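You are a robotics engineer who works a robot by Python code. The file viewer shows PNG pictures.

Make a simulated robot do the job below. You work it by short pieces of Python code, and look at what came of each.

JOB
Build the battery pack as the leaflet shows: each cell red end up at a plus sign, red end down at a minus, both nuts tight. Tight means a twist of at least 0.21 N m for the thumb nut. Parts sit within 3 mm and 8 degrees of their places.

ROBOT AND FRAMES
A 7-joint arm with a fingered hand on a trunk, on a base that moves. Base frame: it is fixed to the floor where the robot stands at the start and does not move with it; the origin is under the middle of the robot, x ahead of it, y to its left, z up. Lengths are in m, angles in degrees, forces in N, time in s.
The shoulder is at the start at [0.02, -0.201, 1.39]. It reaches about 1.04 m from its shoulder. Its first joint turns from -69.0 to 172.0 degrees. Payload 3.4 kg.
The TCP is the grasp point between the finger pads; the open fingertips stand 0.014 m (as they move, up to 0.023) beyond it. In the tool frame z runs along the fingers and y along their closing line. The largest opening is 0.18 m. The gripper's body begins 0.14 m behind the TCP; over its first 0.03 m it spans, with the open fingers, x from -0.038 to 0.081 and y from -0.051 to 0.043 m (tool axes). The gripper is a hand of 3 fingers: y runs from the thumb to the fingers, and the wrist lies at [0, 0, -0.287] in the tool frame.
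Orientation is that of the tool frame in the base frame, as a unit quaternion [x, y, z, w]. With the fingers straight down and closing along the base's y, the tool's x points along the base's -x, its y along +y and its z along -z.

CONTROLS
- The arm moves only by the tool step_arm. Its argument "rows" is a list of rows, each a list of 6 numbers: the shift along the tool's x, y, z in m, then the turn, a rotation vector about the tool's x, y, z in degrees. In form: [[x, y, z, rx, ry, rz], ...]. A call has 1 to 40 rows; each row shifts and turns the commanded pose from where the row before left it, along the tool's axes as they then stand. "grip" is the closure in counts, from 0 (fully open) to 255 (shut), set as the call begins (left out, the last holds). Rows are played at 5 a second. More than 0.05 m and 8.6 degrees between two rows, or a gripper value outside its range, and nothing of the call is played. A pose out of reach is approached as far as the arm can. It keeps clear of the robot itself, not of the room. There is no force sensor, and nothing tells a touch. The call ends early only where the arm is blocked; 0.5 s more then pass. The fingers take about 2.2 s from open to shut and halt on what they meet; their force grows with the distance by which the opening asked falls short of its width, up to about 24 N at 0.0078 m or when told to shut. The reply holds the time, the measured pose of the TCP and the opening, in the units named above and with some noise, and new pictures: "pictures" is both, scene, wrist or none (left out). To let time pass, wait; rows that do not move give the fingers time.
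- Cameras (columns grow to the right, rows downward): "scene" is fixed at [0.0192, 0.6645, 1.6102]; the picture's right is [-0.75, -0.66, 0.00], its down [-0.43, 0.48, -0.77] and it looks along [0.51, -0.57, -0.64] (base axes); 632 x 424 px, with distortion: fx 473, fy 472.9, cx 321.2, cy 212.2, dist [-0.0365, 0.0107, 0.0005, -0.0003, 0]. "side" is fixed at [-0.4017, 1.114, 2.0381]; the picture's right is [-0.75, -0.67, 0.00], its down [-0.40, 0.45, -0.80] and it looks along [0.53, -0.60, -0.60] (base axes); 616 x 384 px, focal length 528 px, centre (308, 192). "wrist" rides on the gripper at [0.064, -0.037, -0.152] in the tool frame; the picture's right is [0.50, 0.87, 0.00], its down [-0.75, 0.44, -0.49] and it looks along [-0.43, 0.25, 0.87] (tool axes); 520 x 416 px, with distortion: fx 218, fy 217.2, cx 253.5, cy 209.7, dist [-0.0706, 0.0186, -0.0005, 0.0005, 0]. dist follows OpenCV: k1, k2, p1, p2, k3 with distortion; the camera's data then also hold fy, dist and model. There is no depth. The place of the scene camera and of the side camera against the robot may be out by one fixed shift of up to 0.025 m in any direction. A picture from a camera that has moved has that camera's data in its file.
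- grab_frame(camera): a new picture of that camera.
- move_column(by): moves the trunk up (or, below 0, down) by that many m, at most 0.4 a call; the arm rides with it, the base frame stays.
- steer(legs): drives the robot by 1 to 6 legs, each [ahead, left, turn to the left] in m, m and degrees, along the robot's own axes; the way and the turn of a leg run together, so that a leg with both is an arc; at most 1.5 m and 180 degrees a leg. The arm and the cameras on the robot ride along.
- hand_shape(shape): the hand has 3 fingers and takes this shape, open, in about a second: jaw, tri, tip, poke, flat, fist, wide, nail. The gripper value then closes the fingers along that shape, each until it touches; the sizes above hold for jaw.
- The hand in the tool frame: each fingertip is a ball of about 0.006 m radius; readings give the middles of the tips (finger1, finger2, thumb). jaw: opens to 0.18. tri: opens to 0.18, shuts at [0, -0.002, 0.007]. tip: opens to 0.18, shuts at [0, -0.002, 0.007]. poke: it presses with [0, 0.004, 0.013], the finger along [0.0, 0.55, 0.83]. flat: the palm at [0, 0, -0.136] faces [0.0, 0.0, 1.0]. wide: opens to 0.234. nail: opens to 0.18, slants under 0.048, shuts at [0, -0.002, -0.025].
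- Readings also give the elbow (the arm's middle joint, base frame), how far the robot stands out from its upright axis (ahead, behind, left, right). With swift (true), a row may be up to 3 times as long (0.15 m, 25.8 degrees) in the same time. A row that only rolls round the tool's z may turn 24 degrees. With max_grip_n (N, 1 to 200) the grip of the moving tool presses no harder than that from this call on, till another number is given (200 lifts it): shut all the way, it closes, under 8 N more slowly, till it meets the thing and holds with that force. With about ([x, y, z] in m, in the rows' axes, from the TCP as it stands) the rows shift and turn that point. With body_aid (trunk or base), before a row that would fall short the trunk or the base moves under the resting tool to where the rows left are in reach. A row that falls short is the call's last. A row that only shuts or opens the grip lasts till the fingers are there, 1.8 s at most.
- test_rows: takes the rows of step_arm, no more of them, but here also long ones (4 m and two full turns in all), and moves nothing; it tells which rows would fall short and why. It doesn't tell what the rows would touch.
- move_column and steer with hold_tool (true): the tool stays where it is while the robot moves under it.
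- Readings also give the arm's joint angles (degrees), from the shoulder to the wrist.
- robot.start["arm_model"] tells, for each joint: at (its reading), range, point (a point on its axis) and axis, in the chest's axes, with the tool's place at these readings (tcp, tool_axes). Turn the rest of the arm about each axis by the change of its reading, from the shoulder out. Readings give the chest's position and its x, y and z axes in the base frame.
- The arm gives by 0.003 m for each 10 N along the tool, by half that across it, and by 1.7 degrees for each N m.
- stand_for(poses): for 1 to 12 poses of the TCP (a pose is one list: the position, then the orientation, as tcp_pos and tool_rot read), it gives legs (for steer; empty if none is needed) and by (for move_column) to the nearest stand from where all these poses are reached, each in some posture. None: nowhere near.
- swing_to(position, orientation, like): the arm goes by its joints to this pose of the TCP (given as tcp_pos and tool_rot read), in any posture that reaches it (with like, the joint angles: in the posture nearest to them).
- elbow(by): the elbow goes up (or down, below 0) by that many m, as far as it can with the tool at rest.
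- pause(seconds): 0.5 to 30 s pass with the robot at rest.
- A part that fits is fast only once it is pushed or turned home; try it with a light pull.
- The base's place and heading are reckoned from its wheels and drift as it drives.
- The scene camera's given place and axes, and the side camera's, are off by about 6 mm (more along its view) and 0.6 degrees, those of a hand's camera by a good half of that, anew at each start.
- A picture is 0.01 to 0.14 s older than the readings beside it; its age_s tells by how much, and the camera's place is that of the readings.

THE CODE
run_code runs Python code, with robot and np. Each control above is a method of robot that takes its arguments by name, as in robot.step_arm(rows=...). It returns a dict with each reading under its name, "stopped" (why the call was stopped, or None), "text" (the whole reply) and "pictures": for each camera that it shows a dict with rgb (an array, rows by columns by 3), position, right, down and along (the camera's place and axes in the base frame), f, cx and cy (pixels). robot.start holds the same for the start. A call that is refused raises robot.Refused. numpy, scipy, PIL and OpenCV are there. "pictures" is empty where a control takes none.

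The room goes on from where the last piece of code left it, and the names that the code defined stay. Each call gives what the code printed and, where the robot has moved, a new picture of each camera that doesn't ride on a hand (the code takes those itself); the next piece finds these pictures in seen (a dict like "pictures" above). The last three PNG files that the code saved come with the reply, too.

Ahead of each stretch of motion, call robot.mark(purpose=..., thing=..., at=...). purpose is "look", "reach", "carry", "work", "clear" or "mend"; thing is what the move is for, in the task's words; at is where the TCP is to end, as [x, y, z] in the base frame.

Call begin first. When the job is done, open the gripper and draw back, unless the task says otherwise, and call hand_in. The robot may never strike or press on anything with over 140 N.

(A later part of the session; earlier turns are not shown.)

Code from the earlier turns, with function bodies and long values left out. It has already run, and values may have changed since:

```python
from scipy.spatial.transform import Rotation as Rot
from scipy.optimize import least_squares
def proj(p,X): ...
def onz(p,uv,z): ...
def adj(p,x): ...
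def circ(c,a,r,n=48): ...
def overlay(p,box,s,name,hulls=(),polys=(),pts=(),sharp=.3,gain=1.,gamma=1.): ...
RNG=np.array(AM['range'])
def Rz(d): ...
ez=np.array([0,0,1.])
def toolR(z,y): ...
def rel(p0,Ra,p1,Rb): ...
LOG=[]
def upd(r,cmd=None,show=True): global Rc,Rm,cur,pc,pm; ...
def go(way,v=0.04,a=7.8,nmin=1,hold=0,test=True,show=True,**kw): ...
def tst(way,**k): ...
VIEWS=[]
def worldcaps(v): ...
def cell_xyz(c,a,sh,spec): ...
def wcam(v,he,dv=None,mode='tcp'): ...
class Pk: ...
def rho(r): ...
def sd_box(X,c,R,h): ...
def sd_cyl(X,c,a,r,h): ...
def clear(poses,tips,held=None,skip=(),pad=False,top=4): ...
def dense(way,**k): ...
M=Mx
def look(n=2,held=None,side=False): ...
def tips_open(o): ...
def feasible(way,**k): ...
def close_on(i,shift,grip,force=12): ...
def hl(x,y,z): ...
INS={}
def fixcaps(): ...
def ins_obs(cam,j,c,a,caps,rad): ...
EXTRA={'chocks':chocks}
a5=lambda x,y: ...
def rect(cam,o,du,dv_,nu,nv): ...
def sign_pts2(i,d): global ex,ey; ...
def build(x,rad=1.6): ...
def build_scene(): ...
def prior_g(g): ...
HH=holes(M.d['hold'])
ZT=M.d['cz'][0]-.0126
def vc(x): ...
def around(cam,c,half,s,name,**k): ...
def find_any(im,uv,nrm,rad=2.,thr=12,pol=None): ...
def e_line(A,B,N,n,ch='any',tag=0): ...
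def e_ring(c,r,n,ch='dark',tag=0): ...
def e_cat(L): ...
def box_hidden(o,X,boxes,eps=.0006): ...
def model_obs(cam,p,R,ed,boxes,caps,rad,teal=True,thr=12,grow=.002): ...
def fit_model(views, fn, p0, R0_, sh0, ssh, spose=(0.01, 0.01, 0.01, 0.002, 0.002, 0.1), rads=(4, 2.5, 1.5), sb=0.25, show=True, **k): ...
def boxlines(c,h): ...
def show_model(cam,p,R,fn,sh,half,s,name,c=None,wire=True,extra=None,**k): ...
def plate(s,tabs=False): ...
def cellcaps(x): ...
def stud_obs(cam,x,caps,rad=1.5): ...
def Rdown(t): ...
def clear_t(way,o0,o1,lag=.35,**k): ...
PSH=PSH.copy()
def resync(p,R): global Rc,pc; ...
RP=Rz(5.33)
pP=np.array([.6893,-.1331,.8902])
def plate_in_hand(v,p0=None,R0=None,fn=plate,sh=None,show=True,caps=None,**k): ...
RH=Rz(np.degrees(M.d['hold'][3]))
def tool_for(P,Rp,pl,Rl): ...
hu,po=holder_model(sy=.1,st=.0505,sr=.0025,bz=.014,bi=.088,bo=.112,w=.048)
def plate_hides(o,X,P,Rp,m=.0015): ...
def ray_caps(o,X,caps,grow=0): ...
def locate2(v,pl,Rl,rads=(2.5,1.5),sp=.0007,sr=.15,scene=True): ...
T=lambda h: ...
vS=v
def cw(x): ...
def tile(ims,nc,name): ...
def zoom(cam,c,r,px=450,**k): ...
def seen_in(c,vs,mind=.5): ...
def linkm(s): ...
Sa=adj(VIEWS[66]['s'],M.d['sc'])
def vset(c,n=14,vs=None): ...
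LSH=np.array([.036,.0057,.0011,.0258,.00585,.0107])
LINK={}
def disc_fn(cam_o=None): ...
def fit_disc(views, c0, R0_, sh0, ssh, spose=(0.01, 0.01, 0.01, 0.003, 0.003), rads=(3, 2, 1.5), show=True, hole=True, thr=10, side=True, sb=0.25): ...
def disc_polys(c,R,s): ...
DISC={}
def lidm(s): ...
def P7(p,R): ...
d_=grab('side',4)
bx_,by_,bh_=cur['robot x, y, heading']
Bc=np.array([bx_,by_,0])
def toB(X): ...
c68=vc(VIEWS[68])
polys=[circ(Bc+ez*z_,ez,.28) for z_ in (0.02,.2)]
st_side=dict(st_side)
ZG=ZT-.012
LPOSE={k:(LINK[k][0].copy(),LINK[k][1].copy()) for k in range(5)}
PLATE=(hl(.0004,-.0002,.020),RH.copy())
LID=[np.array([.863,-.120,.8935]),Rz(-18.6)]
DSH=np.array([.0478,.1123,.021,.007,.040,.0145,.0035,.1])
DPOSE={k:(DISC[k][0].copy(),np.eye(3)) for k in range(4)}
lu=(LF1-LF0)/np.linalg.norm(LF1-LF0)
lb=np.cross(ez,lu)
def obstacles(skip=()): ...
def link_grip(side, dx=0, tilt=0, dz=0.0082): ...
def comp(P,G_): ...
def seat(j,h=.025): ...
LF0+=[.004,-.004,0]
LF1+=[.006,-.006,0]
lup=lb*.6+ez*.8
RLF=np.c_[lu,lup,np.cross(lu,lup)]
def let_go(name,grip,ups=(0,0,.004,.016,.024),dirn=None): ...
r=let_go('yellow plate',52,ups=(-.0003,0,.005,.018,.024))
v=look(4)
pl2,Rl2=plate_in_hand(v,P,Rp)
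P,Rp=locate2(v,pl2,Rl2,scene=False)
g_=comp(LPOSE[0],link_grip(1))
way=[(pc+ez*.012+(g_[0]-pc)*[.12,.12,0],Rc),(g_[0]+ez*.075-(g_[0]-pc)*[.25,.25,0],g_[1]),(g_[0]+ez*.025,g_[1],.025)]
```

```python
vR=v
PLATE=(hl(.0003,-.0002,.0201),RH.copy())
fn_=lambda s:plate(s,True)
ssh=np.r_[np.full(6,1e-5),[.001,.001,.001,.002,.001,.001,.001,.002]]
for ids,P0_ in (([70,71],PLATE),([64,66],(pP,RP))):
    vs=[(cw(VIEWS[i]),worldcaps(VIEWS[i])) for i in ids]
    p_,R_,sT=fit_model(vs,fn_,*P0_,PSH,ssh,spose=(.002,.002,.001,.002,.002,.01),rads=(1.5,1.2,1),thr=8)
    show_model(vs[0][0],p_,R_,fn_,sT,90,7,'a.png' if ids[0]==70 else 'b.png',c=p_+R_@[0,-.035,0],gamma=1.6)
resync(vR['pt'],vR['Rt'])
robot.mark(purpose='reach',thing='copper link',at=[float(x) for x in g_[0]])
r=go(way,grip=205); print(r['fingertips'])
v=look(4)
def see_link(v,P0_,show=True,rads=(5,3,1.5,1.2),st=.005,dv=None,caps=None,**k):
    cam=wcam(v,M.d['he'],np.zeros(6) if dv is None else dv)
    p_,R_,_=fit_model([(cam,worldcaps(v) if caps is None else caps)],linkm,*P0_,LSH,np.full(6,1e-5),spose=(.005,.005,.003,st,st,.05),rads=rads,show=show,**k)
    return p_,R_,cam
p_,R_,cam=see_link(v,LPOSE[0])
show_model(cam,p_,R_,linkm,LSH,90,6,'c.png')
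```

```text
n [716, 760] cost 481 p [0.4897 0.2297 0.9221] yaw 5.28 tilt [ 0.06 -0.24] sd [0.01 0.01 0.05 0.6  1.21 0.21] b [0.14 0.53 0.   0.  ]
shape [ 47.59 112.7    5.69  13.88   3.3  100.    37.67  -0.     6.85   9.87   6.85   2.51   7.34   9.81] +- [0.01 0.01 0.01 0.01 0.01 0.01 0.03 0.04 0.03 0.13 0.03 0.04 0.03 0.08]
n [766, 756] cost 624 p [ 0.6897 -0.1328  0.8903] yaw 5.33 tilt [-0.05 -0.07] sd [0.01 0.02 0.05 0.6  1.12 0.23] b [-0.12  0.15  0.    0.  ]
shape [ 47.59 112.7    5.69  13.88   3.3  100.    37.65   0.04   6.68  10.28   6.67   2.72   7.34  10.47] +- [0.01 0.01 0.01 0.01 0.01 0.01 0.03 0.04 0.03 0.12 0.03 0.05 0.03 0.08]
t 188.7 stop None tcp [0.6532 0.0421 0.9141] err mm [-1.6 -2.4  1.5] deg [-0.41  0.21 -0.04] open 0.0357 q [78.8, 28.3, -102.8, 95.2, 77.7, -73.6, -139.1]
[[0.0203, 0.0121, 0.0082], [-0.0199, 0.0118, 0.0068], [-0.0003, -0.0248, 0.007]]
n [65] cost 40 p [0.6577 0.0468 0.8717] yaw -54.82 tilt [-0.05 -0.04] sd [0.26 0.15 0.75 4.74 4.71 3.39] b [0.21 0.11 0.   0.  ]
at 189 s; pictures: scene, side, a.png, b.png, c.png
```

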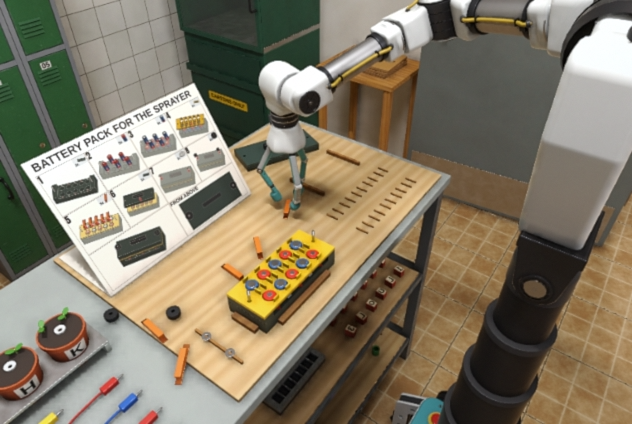

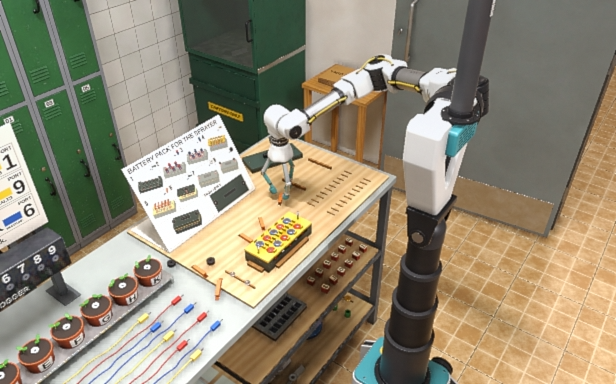

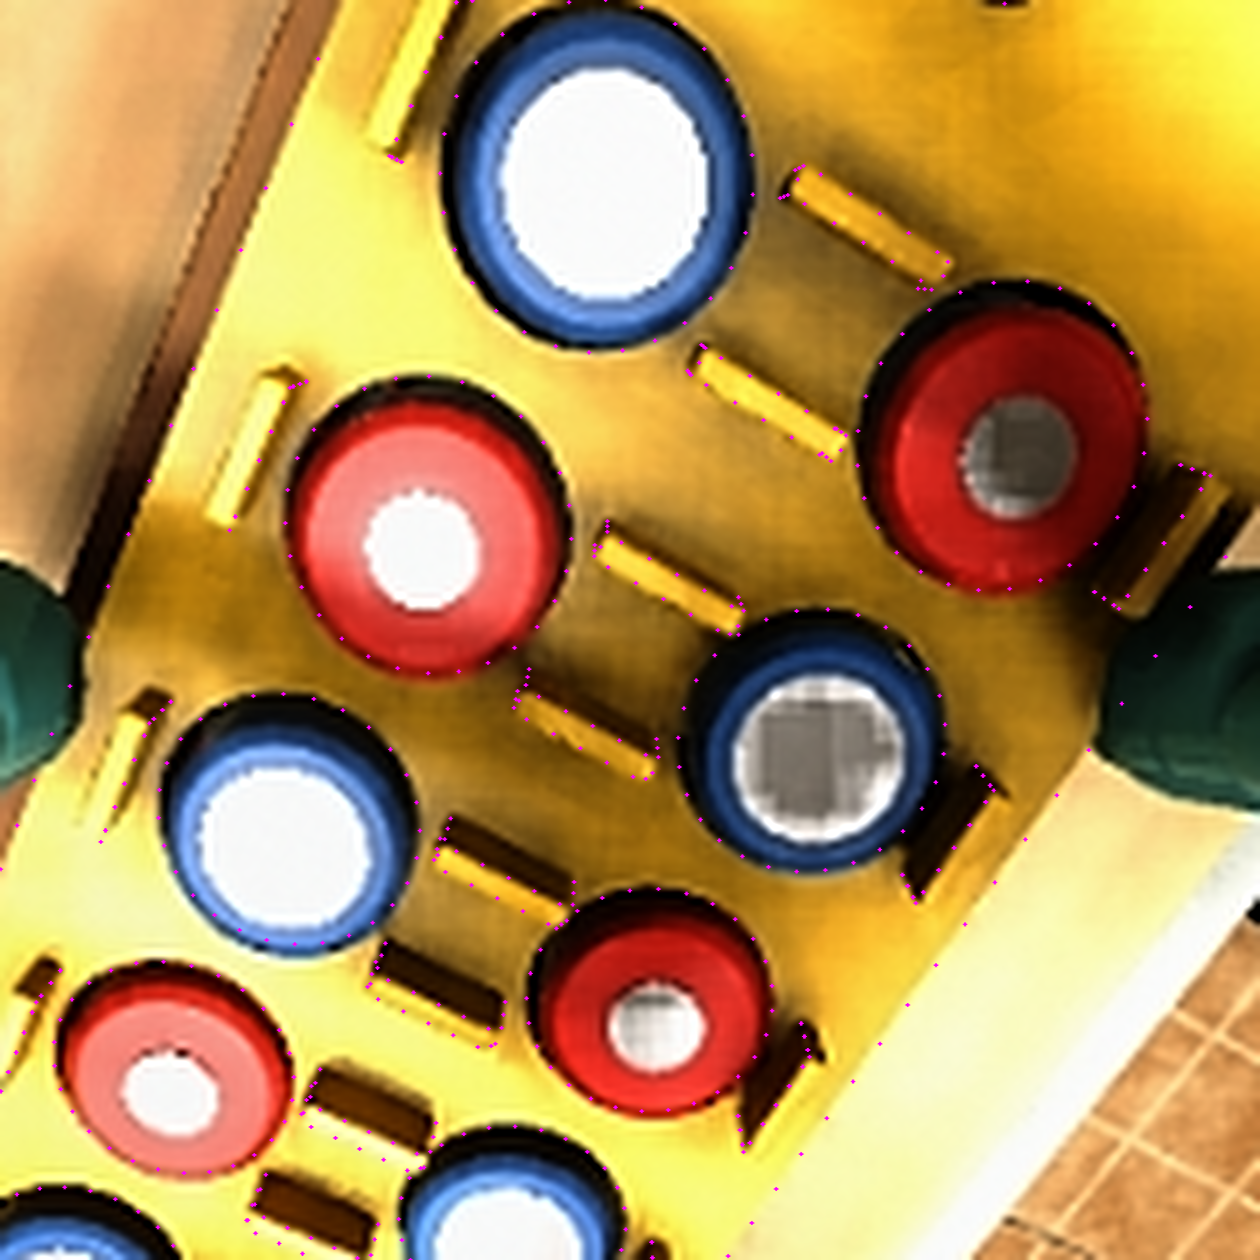

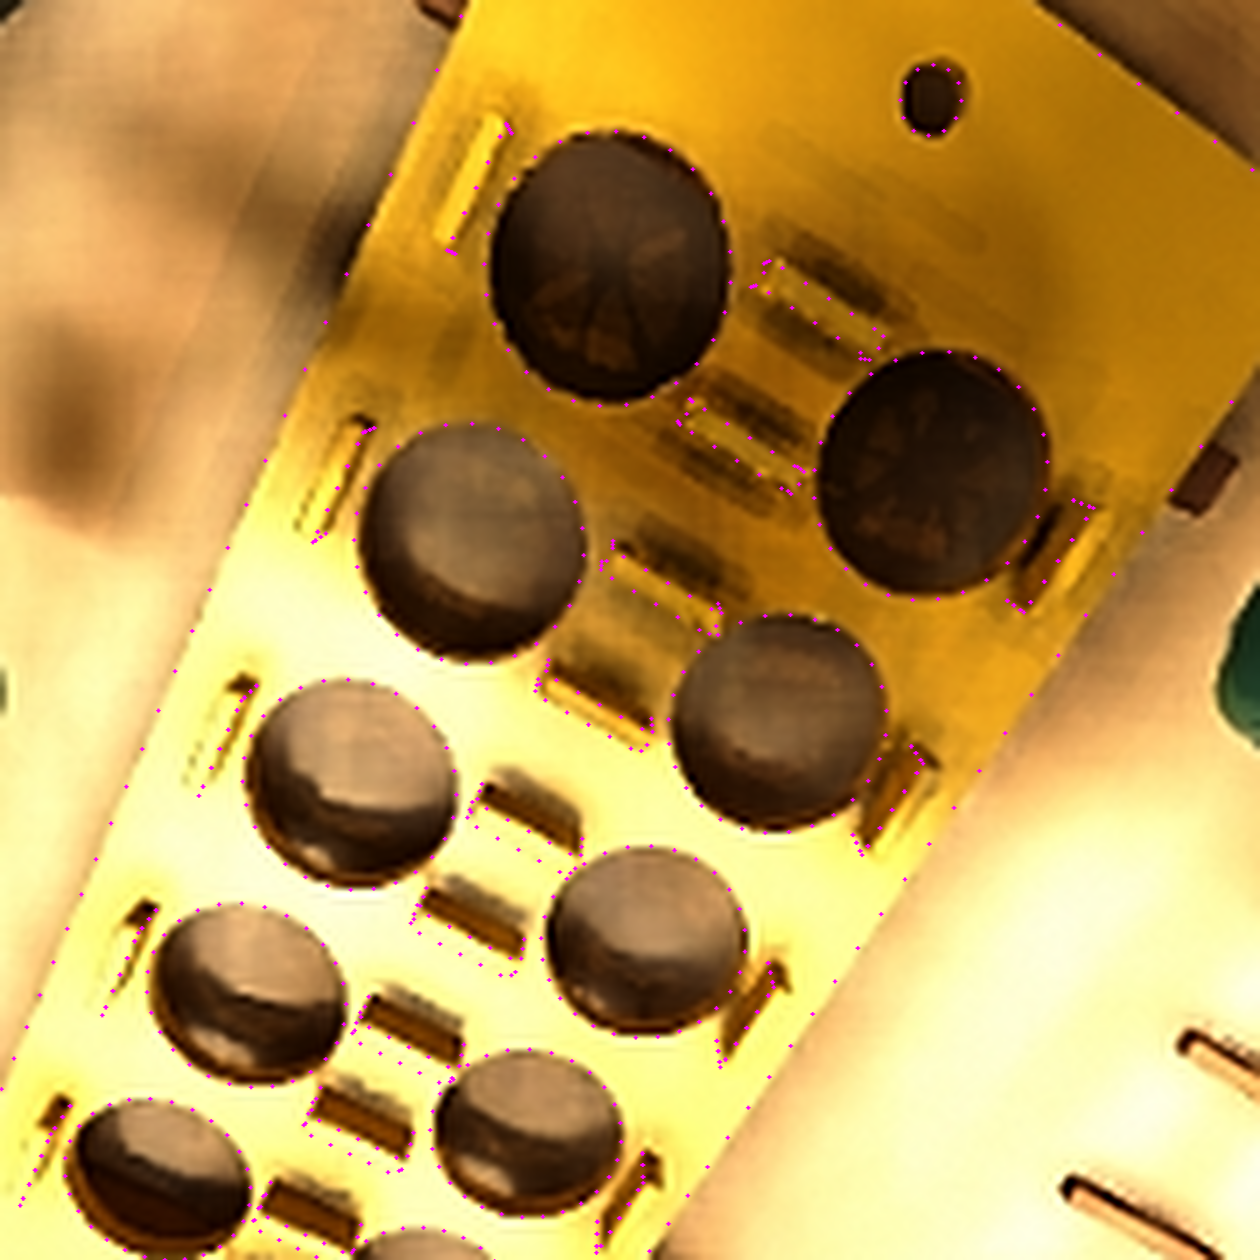

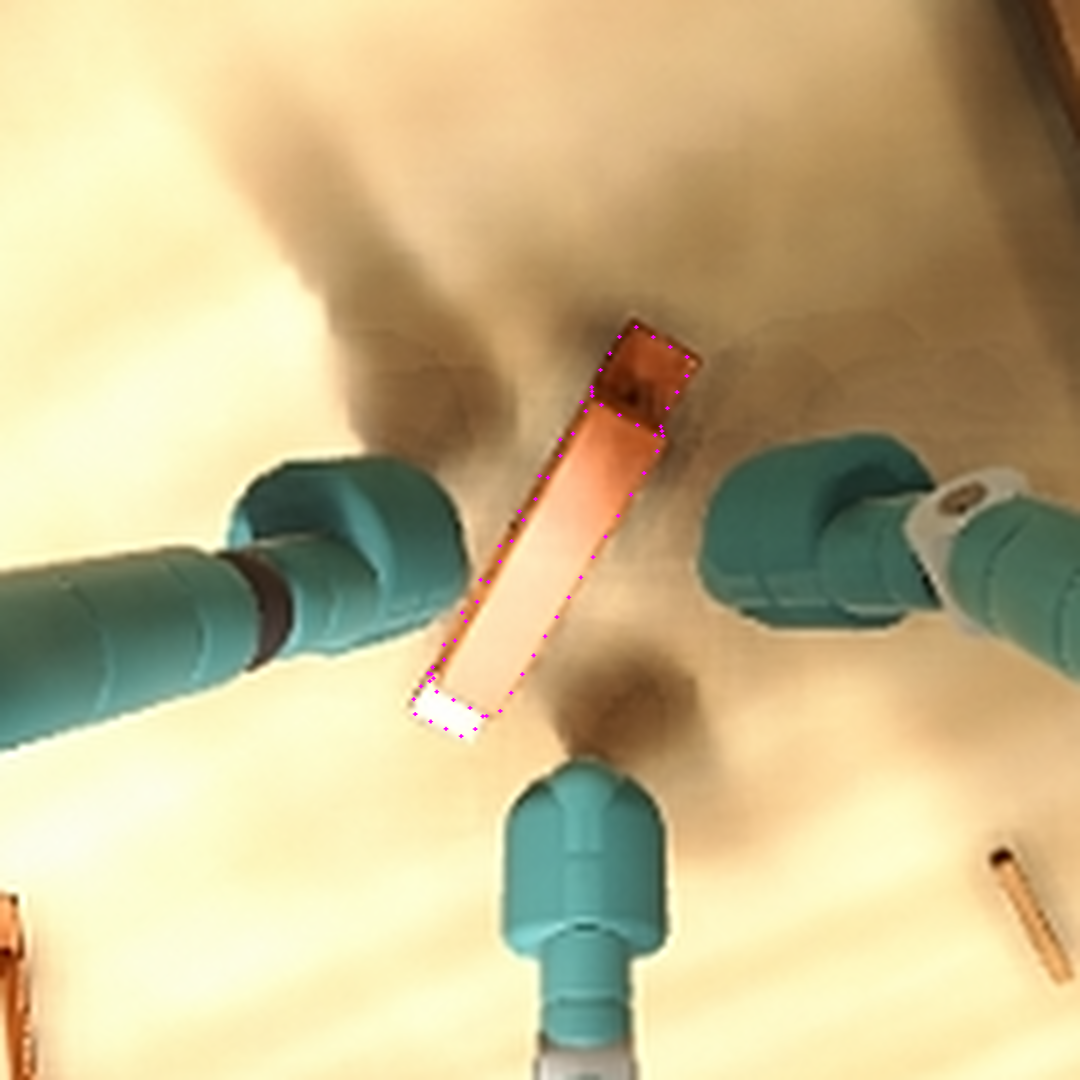

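```python
def sync_to(v,seenP,trueP,k=1.,kz=.5):
    # the tool's true pose from a thing of known pose (shift and yaw only)
    dy=Rot.from_matrix(trueP[1]@seenP[1].T).as_rotvec()[2]; Ry=Rz(np.degrees(dy)); d=(trueP[0]-seenP[0])*[k,k,kz]
    resync(seenP[0]+d+Ry@(v['p']-seenP[0]),Ry@v['R'])
def tips_in(P,v): return np.round(((v['p']+v['tips']@v['R'].T)-P[0])@P[1]*1e3,1)
sync_to(v,(p_,R_),LPOSE[0])
g_=comp(LPOSE[0],link_grip(1,dz=.0084))
r=go([(g_[0]+ez*.010,g_[1]),g_],v=.009)
v=look(3); p_,R_,cam=see_link(v,LPOSE[0])
print(tips_in((p_,R_),v), (g_[0]-pm)*1e3)
show_model(cam,p_,R_,linkm,LSH,90,6,'c.png')
```

```text
t 189.9 stop None tcp [0.6561 0.0441 0.8873] err mm [ 1.3 -0.4 -0.5] deg [-0.05 -0.1  -0.19] open 0.0358 q [76.9, 27.2, -104.4, 92.7, 76.1, -70.7, -139.5]
n [56] cost 28 p [0.6589 0.0467 0.8726] yaw -55.12 tilt [-0.19  0.06] sd [0.26 0.15 0.66 4.69 4.68 3.19] b [0.22 0.31 0.   0.  ]
[[ 20.8 -15.8   6.5]
 [-19.3 -15.6   7.9]
 [  0.1  21.    7.7]] [-1.3074  0.4444  0.5092]
at 190 s; pictures: scene, side, c.png
```

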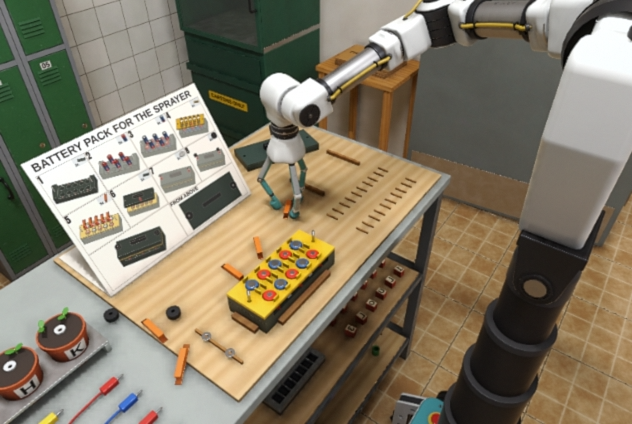

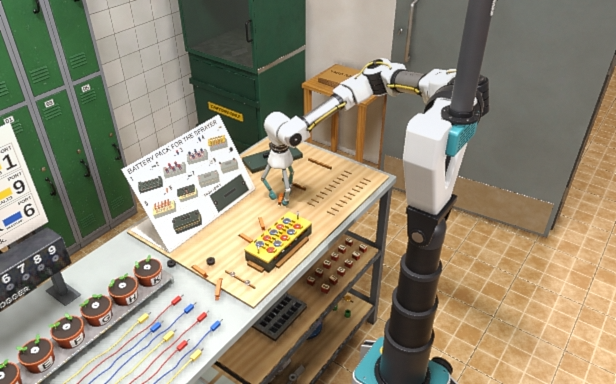

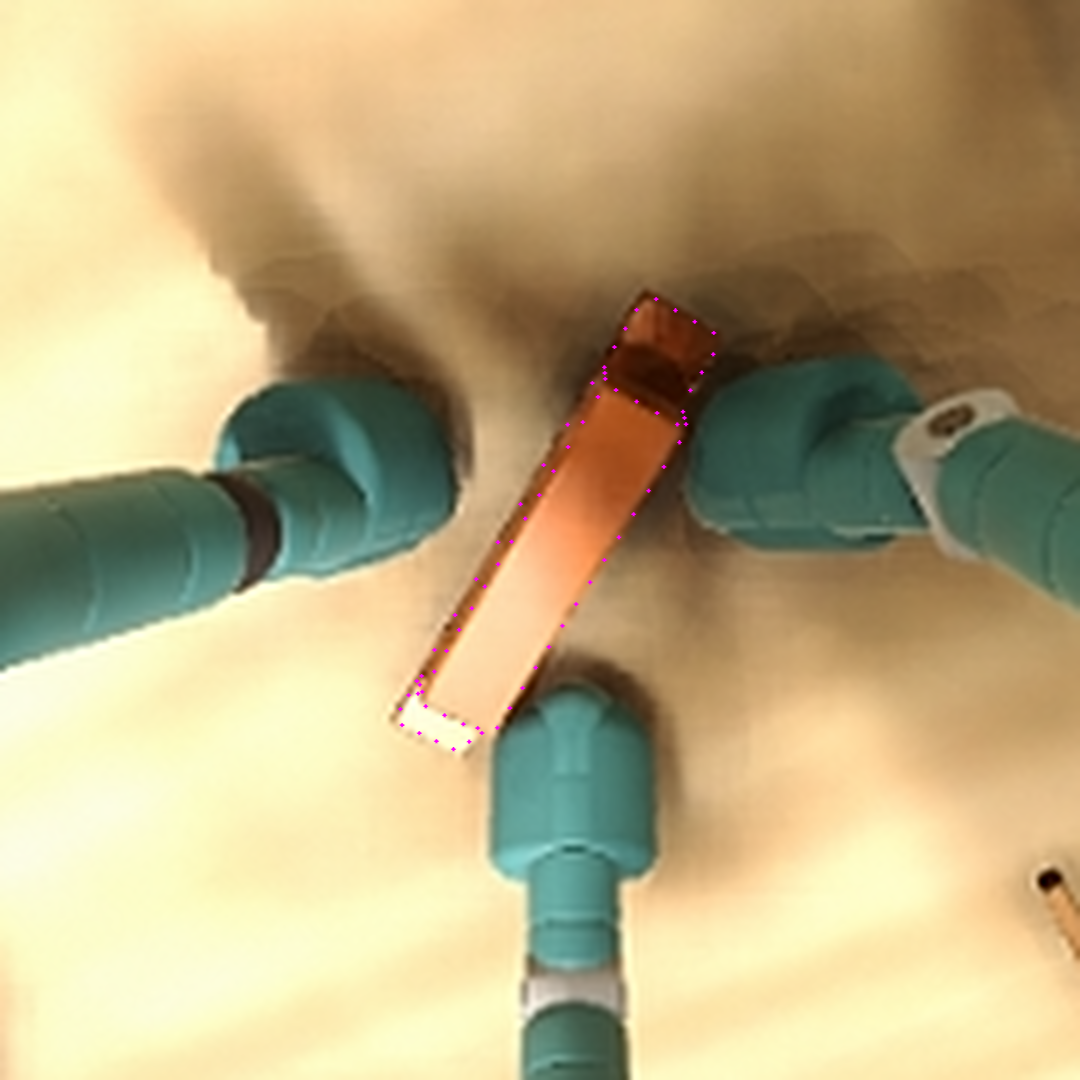

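```python
close_on(None,ez*.0003,238,12)
v=look(4); p_,R_,cam=see_link(v,(p_,R_),st=.06)
print(tips_in((p_,R_),v))
show_model(cam,p_,R_,linkm,LSH,60,9,'c.png')
def in_tool(P,v): return v['R'].T@(P[0]-v['p']),v['R'].T@P[1]
HL=in_tool((p_,R_),v); print(HL[0]*1e3)
```

```text
t 191.2 stop None tcp [0.6558 0.0447 0.8884] err mm [1.  0.2 0.3] deg [ 0.05 -0.15 -0.19] open 0.0152 q [76.9, 27.2, -104.3, 92.8, 76.1, -70.8, -139.4]
tips [[0.0036, 0.0061, 0.0046], [-0.0044, 0.0063, 0.0045], [-0.0002, -0.0137, 0.0051]]
n [32] cost 14 p [0.6577 0.0467 0.8745] yaw -53.38 tilt [5.   3.48] sd [ 0.37  0.22  0.94 16.61 16.55  3.48] b [ 0.06 -0.18  0.    0.  ]
[[ 3.9 -9.8  8.3]
 [-4.1 -9.8  8.4]
 [ 0.6 10.   9.9]]
[-0.5618 -2.6501 13.8913]
at 191 s; pictures: scene, side, c.png
```

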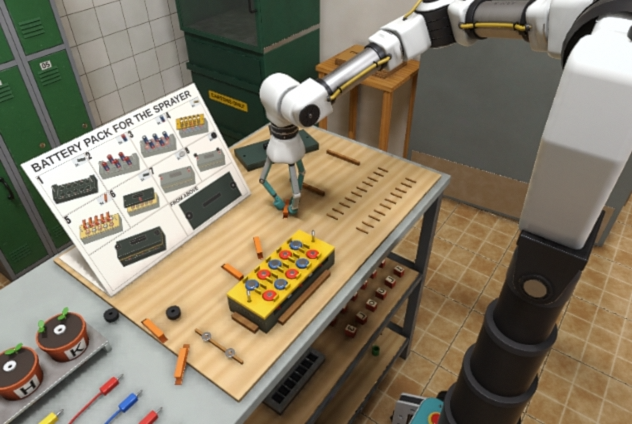

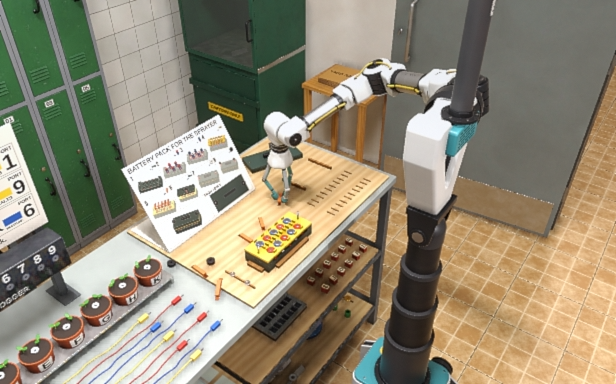

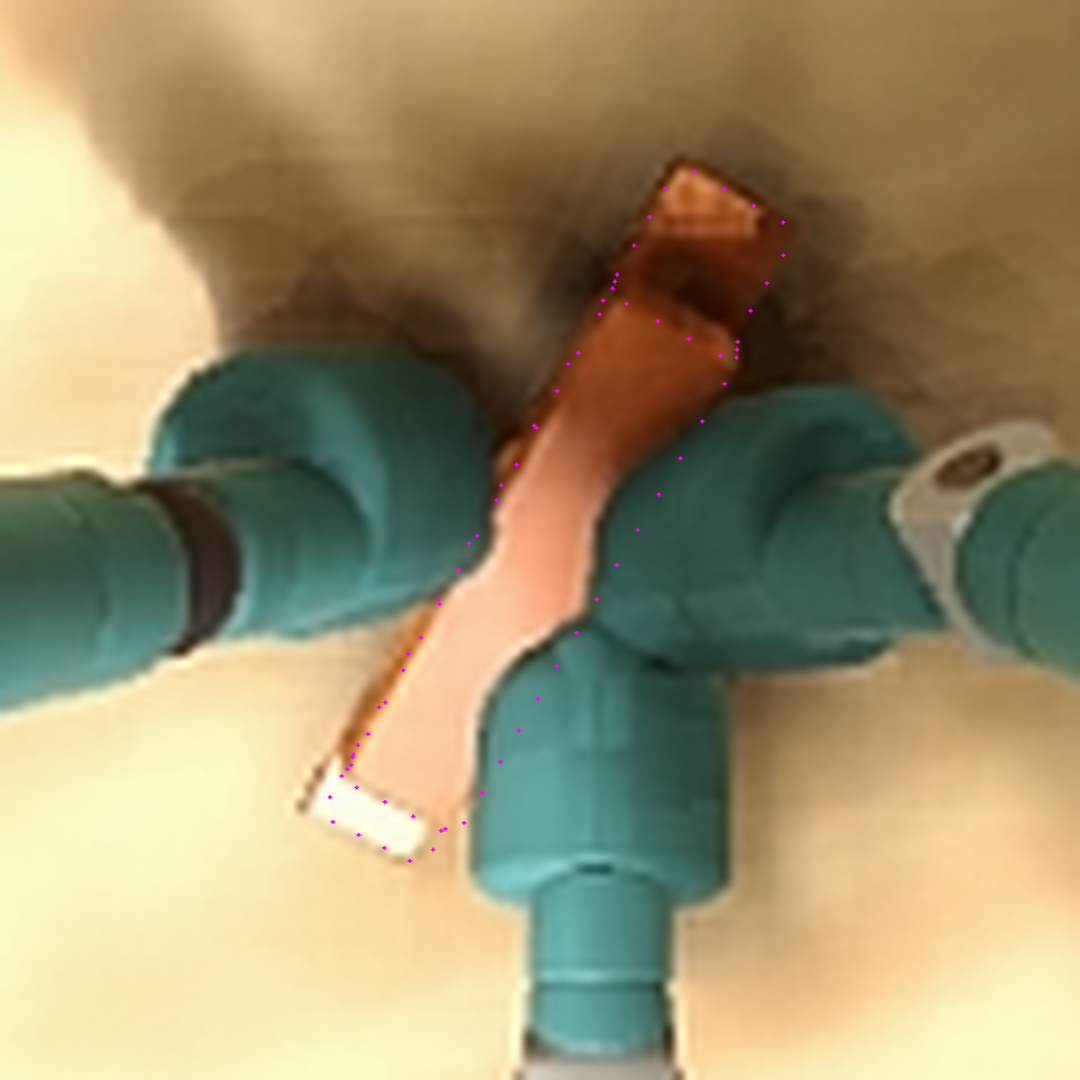

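```python
def link_hull(HL_):
    P=np.array([[a*x,b*.006,z] for a in (1,-1) for b in (1,-1) for x,z in ((.036,0),(.026,.0107),(.018,0),(0,0))])
    return HL_[0]+P@HL_[1].T
def clear_h(way,tips,pts,skip=(),**k):
    D_=dense(way,**k); O=obstacles(skip); out={}
    for j,(p,R) in enumerate(D_):
        X=p+pts@R.T
        for kk,fn in O.items():
            dd=fn(X).min()
            if kk not in out or dd<out[kk][0]: out[kk]=(round(float(dd)*1e3,1)/1e3,j)
    return clear(D_,tips,skip=skip,top=3),sorted([(kk,round(a*1e3,1),b) for kk,(a,b) in out.items()],key=lambda x:x[1])[:3]
def hold_for(P,HL_): 
    R=P[1]@HL_[1].T; return P[0]-R@HL_[0],R
def near_flip(P,Rref):
    Q=(P[0],P[1]@Rz(180)); return P if np.trace(P[1].T@Rref)>np.trace(Q[1].T@Rref) else Q
nomR=link_grip(1)[1].T
HL=(HL[0],nomR)
del LPOSE[0]
resync(pc,Rc)
tg=hold_for(seat(4,.037),HL); d=(tg[0]-pc)*[1,1,0]
way=[(pc+ez*.015,Rc,.01),(pc+ez*.07+d*.2,Rc),(tg[0]+ez*.022-d*.15,tg[1]),(tg[0]+ez*.008,tg[1],.02),(*tg,.01)]
tst(way,v=.035); print(clear_h(way,np.array(cur['fingertips']),link_hull(HL),v=.035))
robot.mark(purpose='carry',thing='copper link',at=[float(x) for x in tg[0]-ez*.009])
r=go(way,v=.035,hold=1); print(r['fingertips'])
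v=look(4,side=True)
p_,R_,cam=see_link(v,comp((v['p'],v['R']),HL),st=.06,rads=(3,2,1.5,1.2))
print(tips_in((p_,R_),v))
show_model(cam,p_,R_,linkm,LSH,90,7,'a.png')
show_model(adj(v['s'],M.d['sc']),p_,R_,linkm,LSH,40,12,'b.png')
```

```text
14 every row is in reach
([('board', np.float64(5.5), 0), ('tabs', np.float64(9.9), 41), ('stud-1', np.float64(13.7), 34)], [('board', 2.9, 0), ('tabs', 7.1, 41), ('stud-1', 8.2, 29)])
t 194.9 stop None tcp [0.4981 0.1593 0.9542] err mm [ 1.4 -0.1  1.1] deg [ 0.11  0.12 -0.29] open 0.0138 q [85.6, 18.3, -109.2, 115.5, 76.6, -73.4, -169.3]
[[0.0052, 0.006, 0.0057], [-0.0044, 0.0063, 0.0045], [0.0001, -0.014, 0.0066]]
n [40] cost 26 p [0.4981 0.1636 0.9432] yaw 5.60 tilt [-0.98  2.41] sd [ 0.44  0.33  1.35 18.36 12.45  3.75] b [-0.03  0.08  0.    0.  ]
[[  4.8 -10.5   4.7]
 [ -4.8 -10.8   6.1]
 [ -0.1   9.6   4.8]]
at 195 s; pictures: scene, side, a.png, b.png
```

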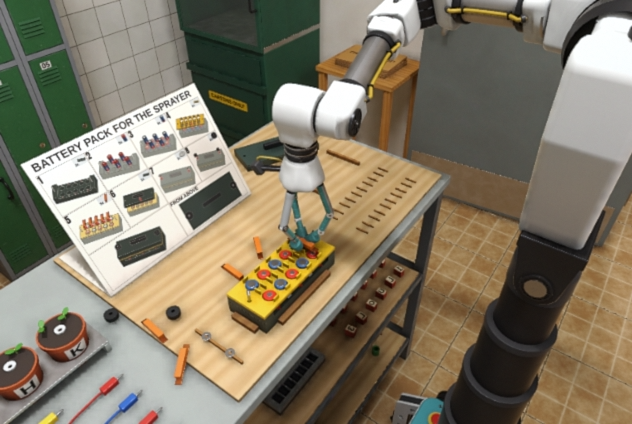

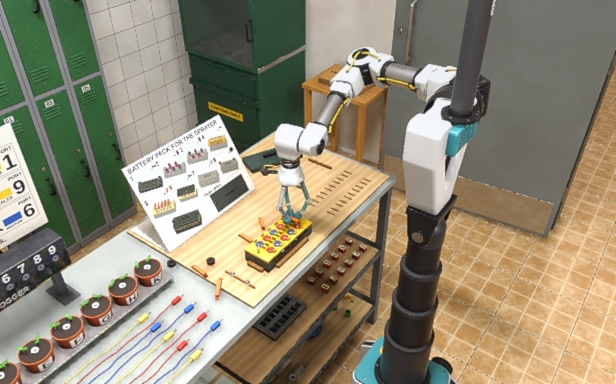

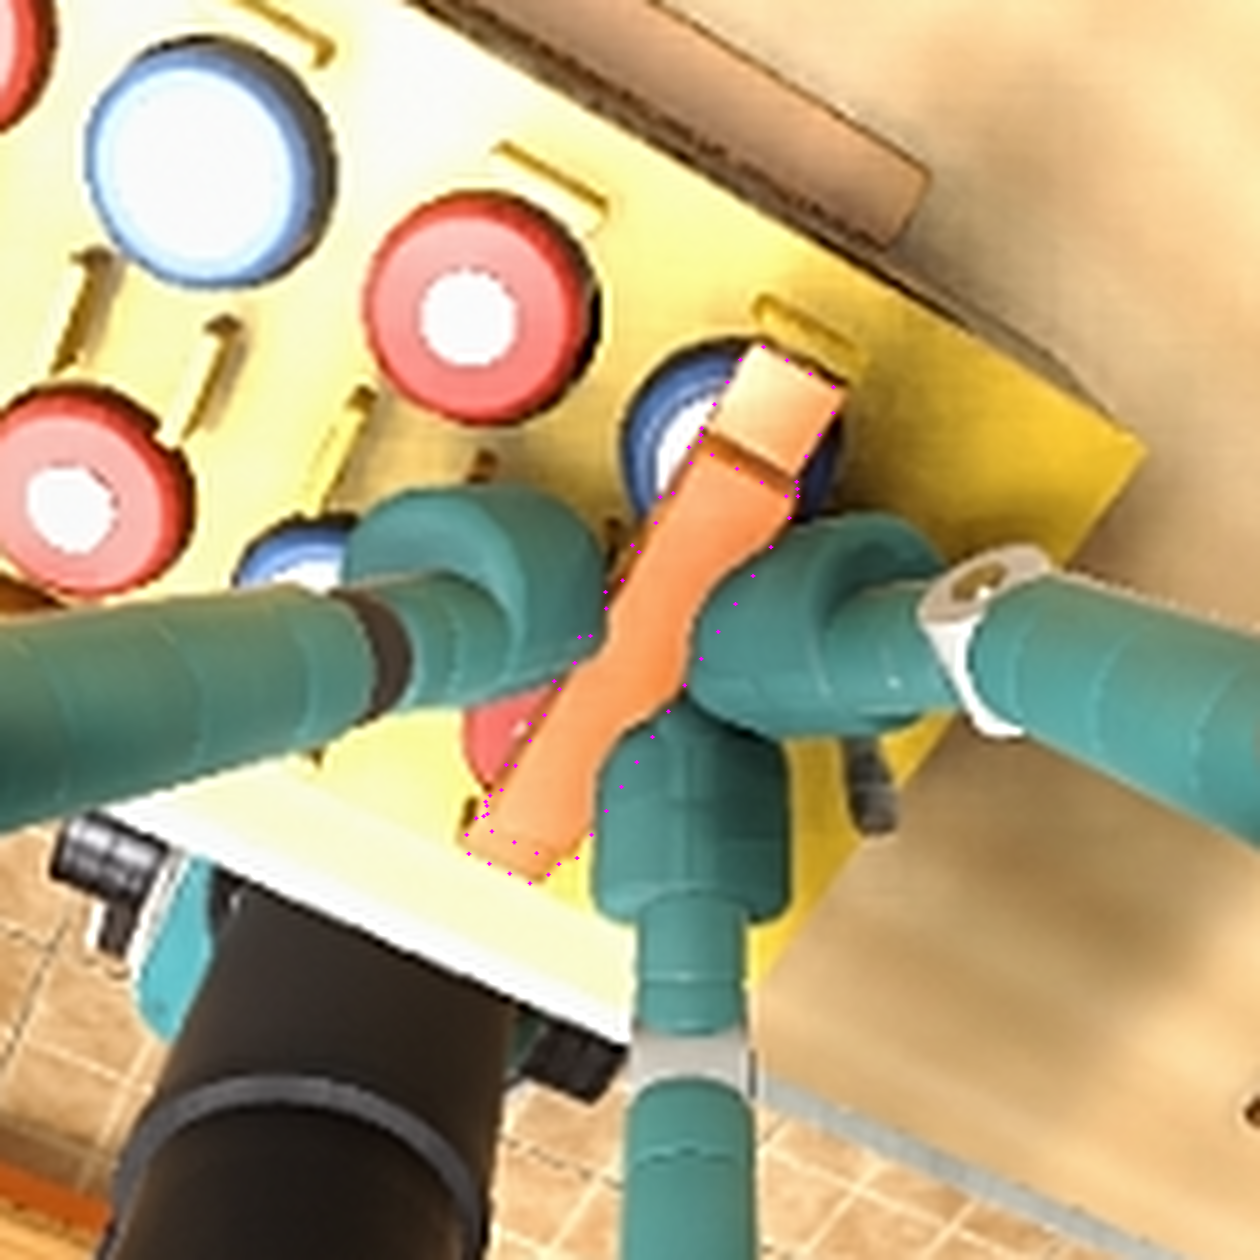

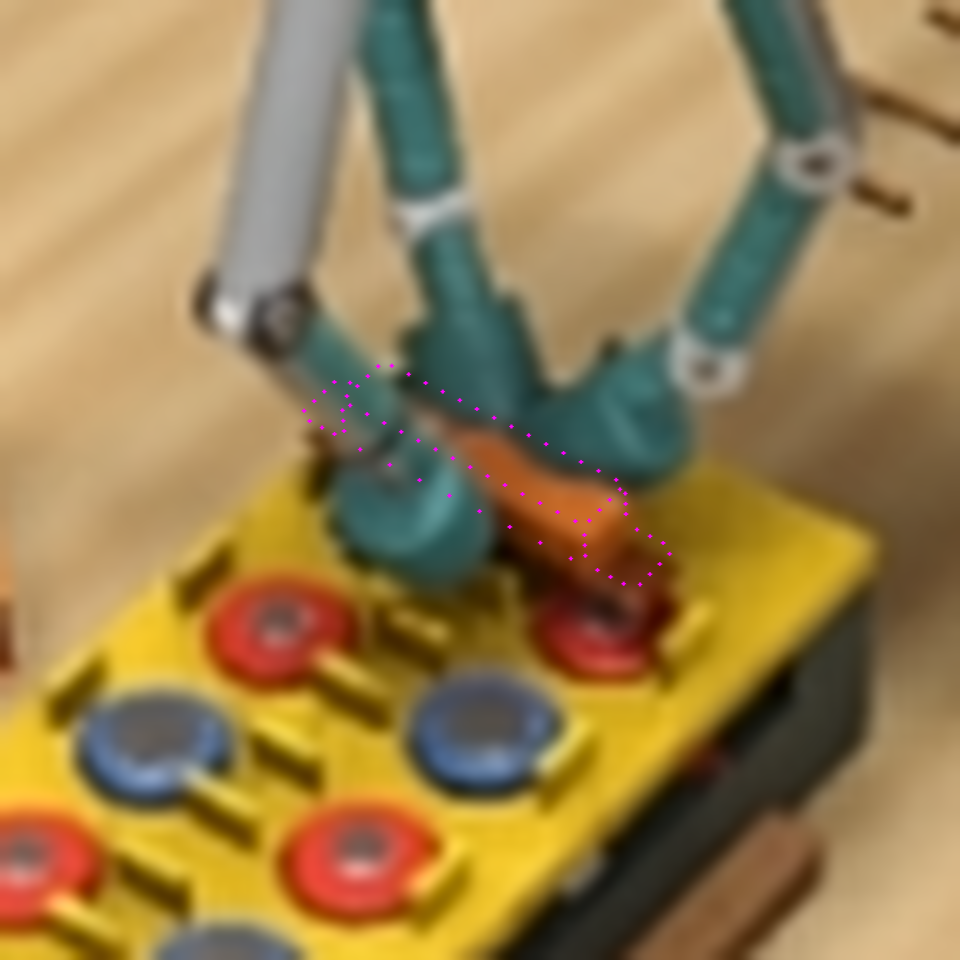

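```python
PSH[[6,7,8,9,10,11,12,13]]=[.0376,.0025,.007,.010,.0069,.0025,.0074,.010]
PLACED={}
def linkcaps(P,r=.0075): return [(P[0]+P[1]@[-.031,0,.005],P[0]+P[1]@[.031,0,.005],r)]
def tabcaps(): return [(PLATE[0]+PLATE[1]@(c-h*(h==h[:2].max())*[1,1,0]*.7+[0,0,.001]),PLATE[0]+PLATE[1]@(c+h*(h==h[:2].max())*[1,1,0]*.7+[0,0,.001]),.0035) for c,h in plate(PSH,True)[1][1:]]
def locate3(v,held=None,rads=(3,1.5),sp=.001,sr=.15,x0=None,show=True):
    x=np.zeros(6) if x0 is None else np.array(x0); xp=x.copy(); ed,bx=plate(PSH); keep=(ed[4]==0); ed=tuple(e[keep] for e in ed)
    for rad in rads:
        cam=wcam(v,M.d['he'],x); Rt_=Rot.from_rotvec(x[3:]).as_matrix()@v['R']; vt=dict(v,p=v['p']+x[:3],R=Rt_); Ob=[]
        caps=worldcaps(vt)+fixcaps()[:2]+[c for P in PLACED.values() for c in linkcaps(P)]+([] if held is None else linkcaps(comp((vt['p'],Rt_),held),.008))
        tc=tabcaps()
        for i in range(10):
            o=ins_obs(cam,i,*INS[i],caps+tc,rad)
            if o:
                X=cell_xyz(*INS[i],M.d['sh'],o[0]); m=X[:,2]>PLATE[0][2]+.0015
                if m.sum()>6: Ob.append((X[m],o[1][m],o[2][m],M.d['bias'][1]*(o[0][0][m]<3),.5))
        m,e,n=model_obs(cam,*PLATE,ed,bx,caps,rad)
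        if m.sum()>5: Ob.append((PLATE[0]+ed[0][m]@PLATE[1].T,e,n,0,.6))
        def rs(x):
            cam=wcam(v,M.d['he'],x); r=[(((proj(cam,X)-e_)*n_).sum(1)+b)/s for X,e_,n_,b,s in Ob]
            return np.r_[rho(np.concatenate(r)),(x-xp)[:3]/sp,(x-xp)[3:]/np.radians(sr)]
        o=least_squares(rs,x,x_scale='jac'); x=o.x
    v['dv']=x; v['pt']=v['p']+x[:3]; v['Rt']=Rot.from_rotvec(x[3:]).as_matrix()@v['R']; locate3.Ob=Ob
    if show: print('loc n',[len(q[0]) for q in Ob],'cost %.0f'%o.cost,'dv',np.round(x[:3]*1e3,1),np.round(np.degrees(x[3:]),2),'true-cmd',np.round((v['pt']-v['pc'])*1e3,1),np.round(np.degrees(Rot.from_matrix(v['Rt']@v['Rc'].T).as_rotvec()),2))
    return x
def truev(v): return dict(v,p=v['pt'],R=v['Rt'])
def fit_link2(v,P0_,st=.04,sz=.0012,rads=(2,1.5,1.2)):
    vt=truev(v); caps=worldcaps(vt); sc_=adj(v['s'],M.d['sc'])
    p_,R_,_=fit_model([(vc(v),caps),(sc_,caps)],linkm,*P0_,LSH,np.full(6,1e-5),spose=(.003,.003,sz,st,st,.05),rads=rads,sb=.15,thr=8)
    return p_,R_
def rel_seat(P,j):
    S_=seat(j); Q=near_flip(P,S_[1]); print(' link vs seat',np.round(S_[1].T@(Q[0]-S_[0])*1e3,1),np.round(np.degrees(Rot.from_matrix(S_[1].T@Q[1]).as_rotvec()),1))
def show2(v,P,name='a.png'):
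    tile([show_model(vc(v),*P,linkm,LSH,58,6,'tmp.jpg'),show_model(adj(v['s'],M.d['sc']),*P,linkm,LSH,29,12,'tmp.jpg')],2,name)
locate3(v,HL)
P=fit_link2(v,comp((v['pt'],v['Rt']),(HL[0]+[0,-.001,.0005],HL[1])))
print(tips_in(P,truev(v))); rel_seat(P,4); show2(v,P)
```

```text
loc n [55, 42, 35, 46, 8, 37, 53, 24, 85] cost 66 dv [ 0.3  0.8 -0. ] [ 0.12 -0.06  0.08] true-cmd [1.7 0.6 1.1] [ 0.23  0.06 -0.21]
n [40, 24] cost 38 p [0.4971 0.1636 0.939 ] yaw 4.92 tilt [0.73 1.4 ] sd [ 0.17  0.15  0.42 14.09  9.55  3.5 ] b [ 0.25  0.15  0.22 -0.13]
[[  6.1  -9.8   9.3]
 [ -3.5 -10.2  10.4]
 [  1.   10.2   8.9]]
 link vs seat [ 1.3  1.5 11.8] [-1.3  0.9 -0.4]
at 195 s; pictures: a.png
```

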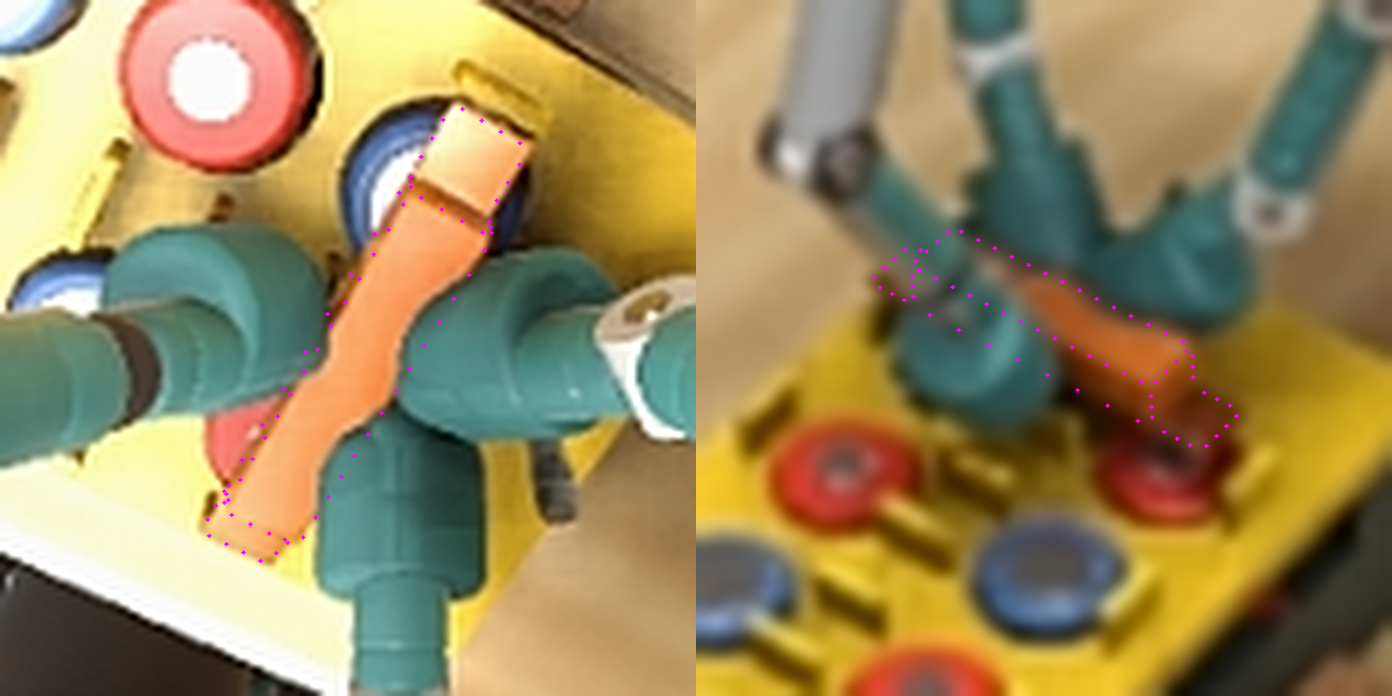

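```python
def lower_link(j,h,P,v,vv=.003,kt=.5):
    global HL
    S_=seat(j,.025+h); S_=near_flip(S_,P[1]); rv=Rot.from_matrix(S_[1]@P[1].T).as_rotvec()*[kt,kt,1]
    HL=in_tool(P,truev(v)); resync(v['pt'],v['Rt'])
    tg=hold_for((S_[0],Rot.from_rotvec(rv).as_matrix()@P[1]),HL); d=tg[0]-pc
    r=go([(pc+d*[1,1,.45],tg[1]),tg],v=vv)
    v=look(4); locate3(v,HL,x0=None); P=fit_link2(v,comp((v['pt'],v['Rt']),HL),sz=.0006,st=.025)
    print(tips_in(P,truev(v))); rel_seat(P,j); show2(v,P)
    return P,v
P,v=lower_link(4,.0062,P,v)
```

```text
t 196.0 stop None tcp [0.4953 0.1569 0.949 ] err mm [-1.9 -1.4  0.5] deg [-0.09 -0.35  0.08] open 0.0142 q [84.9, 19.1, -110.0, 116.4, 74.6, -72.6, -169.0]
loc n [55, 42, 30, 46, 7, 37, 53, 33, 82] cost 60 dv [ 1.3  0.6 -1.1] [0.05 0.06 0.03] true-cmd [-0.5 -0.7 -0.6] [-0.04 -0.29  0.11]
n [40, 21] cost 43 p [0.4952 0.1612 0.9326] yaw 5.27 tilt [-0.12  4.  ] sd [ 0.16  0.12  0.36 14.57  8.44  3.19] b [ 0.26 -0.01  0.19  0.  ]
[[  5.8  -9.7   9.7]
 [ -3.3 -10.8  10. ]
 [  1.1   9.7   9.7]]
 link vs seat [-0.7 -0.8  5.4] [-4.   0.2 -0.1]
at 196 s; pictures: scene, side, a.png
```

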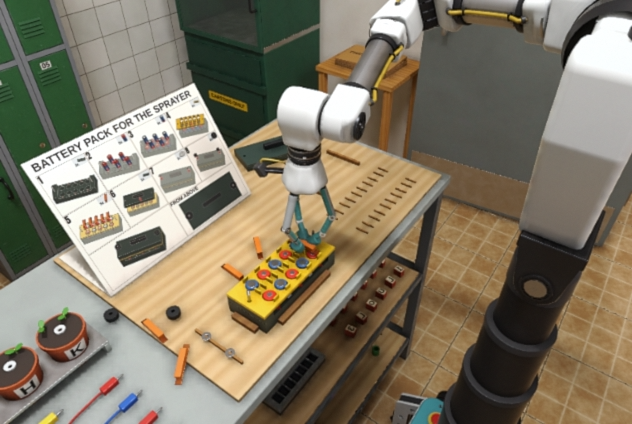

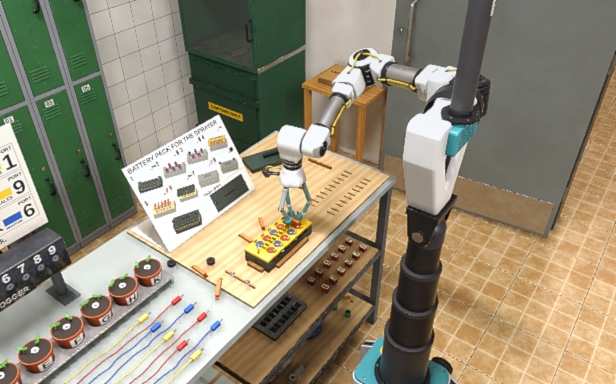

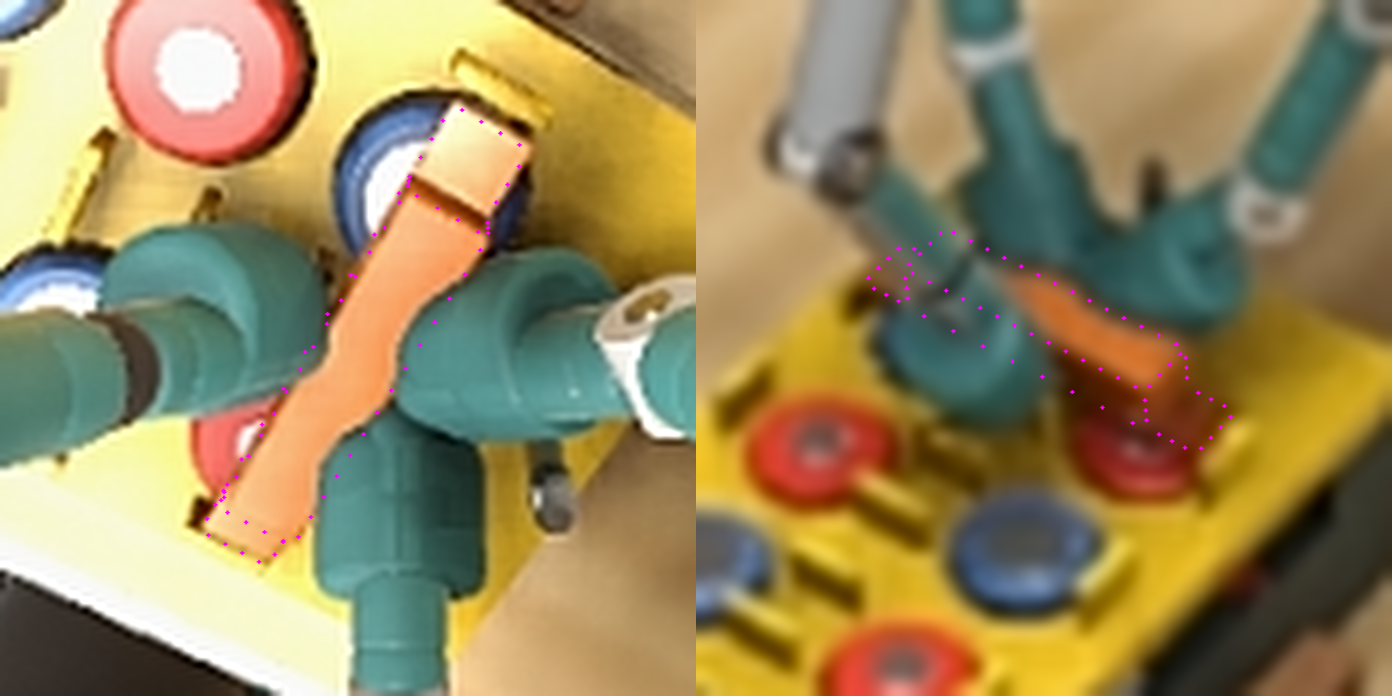

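```python
def seat_link(j,h,P,v,k=.8):
    global HL
    S_=seat(j,.025+h); HL=in_tool(P,truev(v)); resync(v['pt'],v['Rt']); d=(S_[0]-P[0])*[k,k,1]
    r=go([(pc+d*[1,1,0],Rc,.0005),(pc+d,Rc,.0018)],v=.003)
    v=look(4); locate3(v,HL); P=fit_link2(v,comp((v['pt'],v['Rt']),HL),sz=.0006,st=.025)
    print(tips_in(P,truev(v))); rel_seat(P,j); show2(v,P)
    return P,v
P,v=seat_link(4,.0012,P,v)
```

```text
t 197.2 stop None tcp [0.4968 0.1588 0.9458] err mm [-0.4  0.6  2. ] deg [-0.05 -0.06 -0.03] open 0.0142 q [84.7, 18.8, -110.1, 116.0, 74.4, -72.4, -169.1]
loc n [55, 42, 24, 46, 37, 52, 26, 83] cost 60 dv [ 0.   0.2 -0.2] [ 0.01  0.05 -0.  ] true-cmd [-0.3  0.8  1.9] [-0.04 -0.01 -0.03]
n [38, 20] cost 33 p [0.4958 0.1625 0.9304] yaw 5.80 tilt [-1.1   4.08] sd [ 0.14  0.14  0.35 14.69  7.93  3.68] b [ 0.2  -0.02  0.14  0.02]
[[  5.5  -9.5   9.5]
 [ -3.6 -10.5   9.9]
 [  1.    9.8   9.5]]
 link vs seat [-0.   0.5  3.2] [-4.2 -0.7  0.4]
at 197 s; pictures: scene, side, a.png
```

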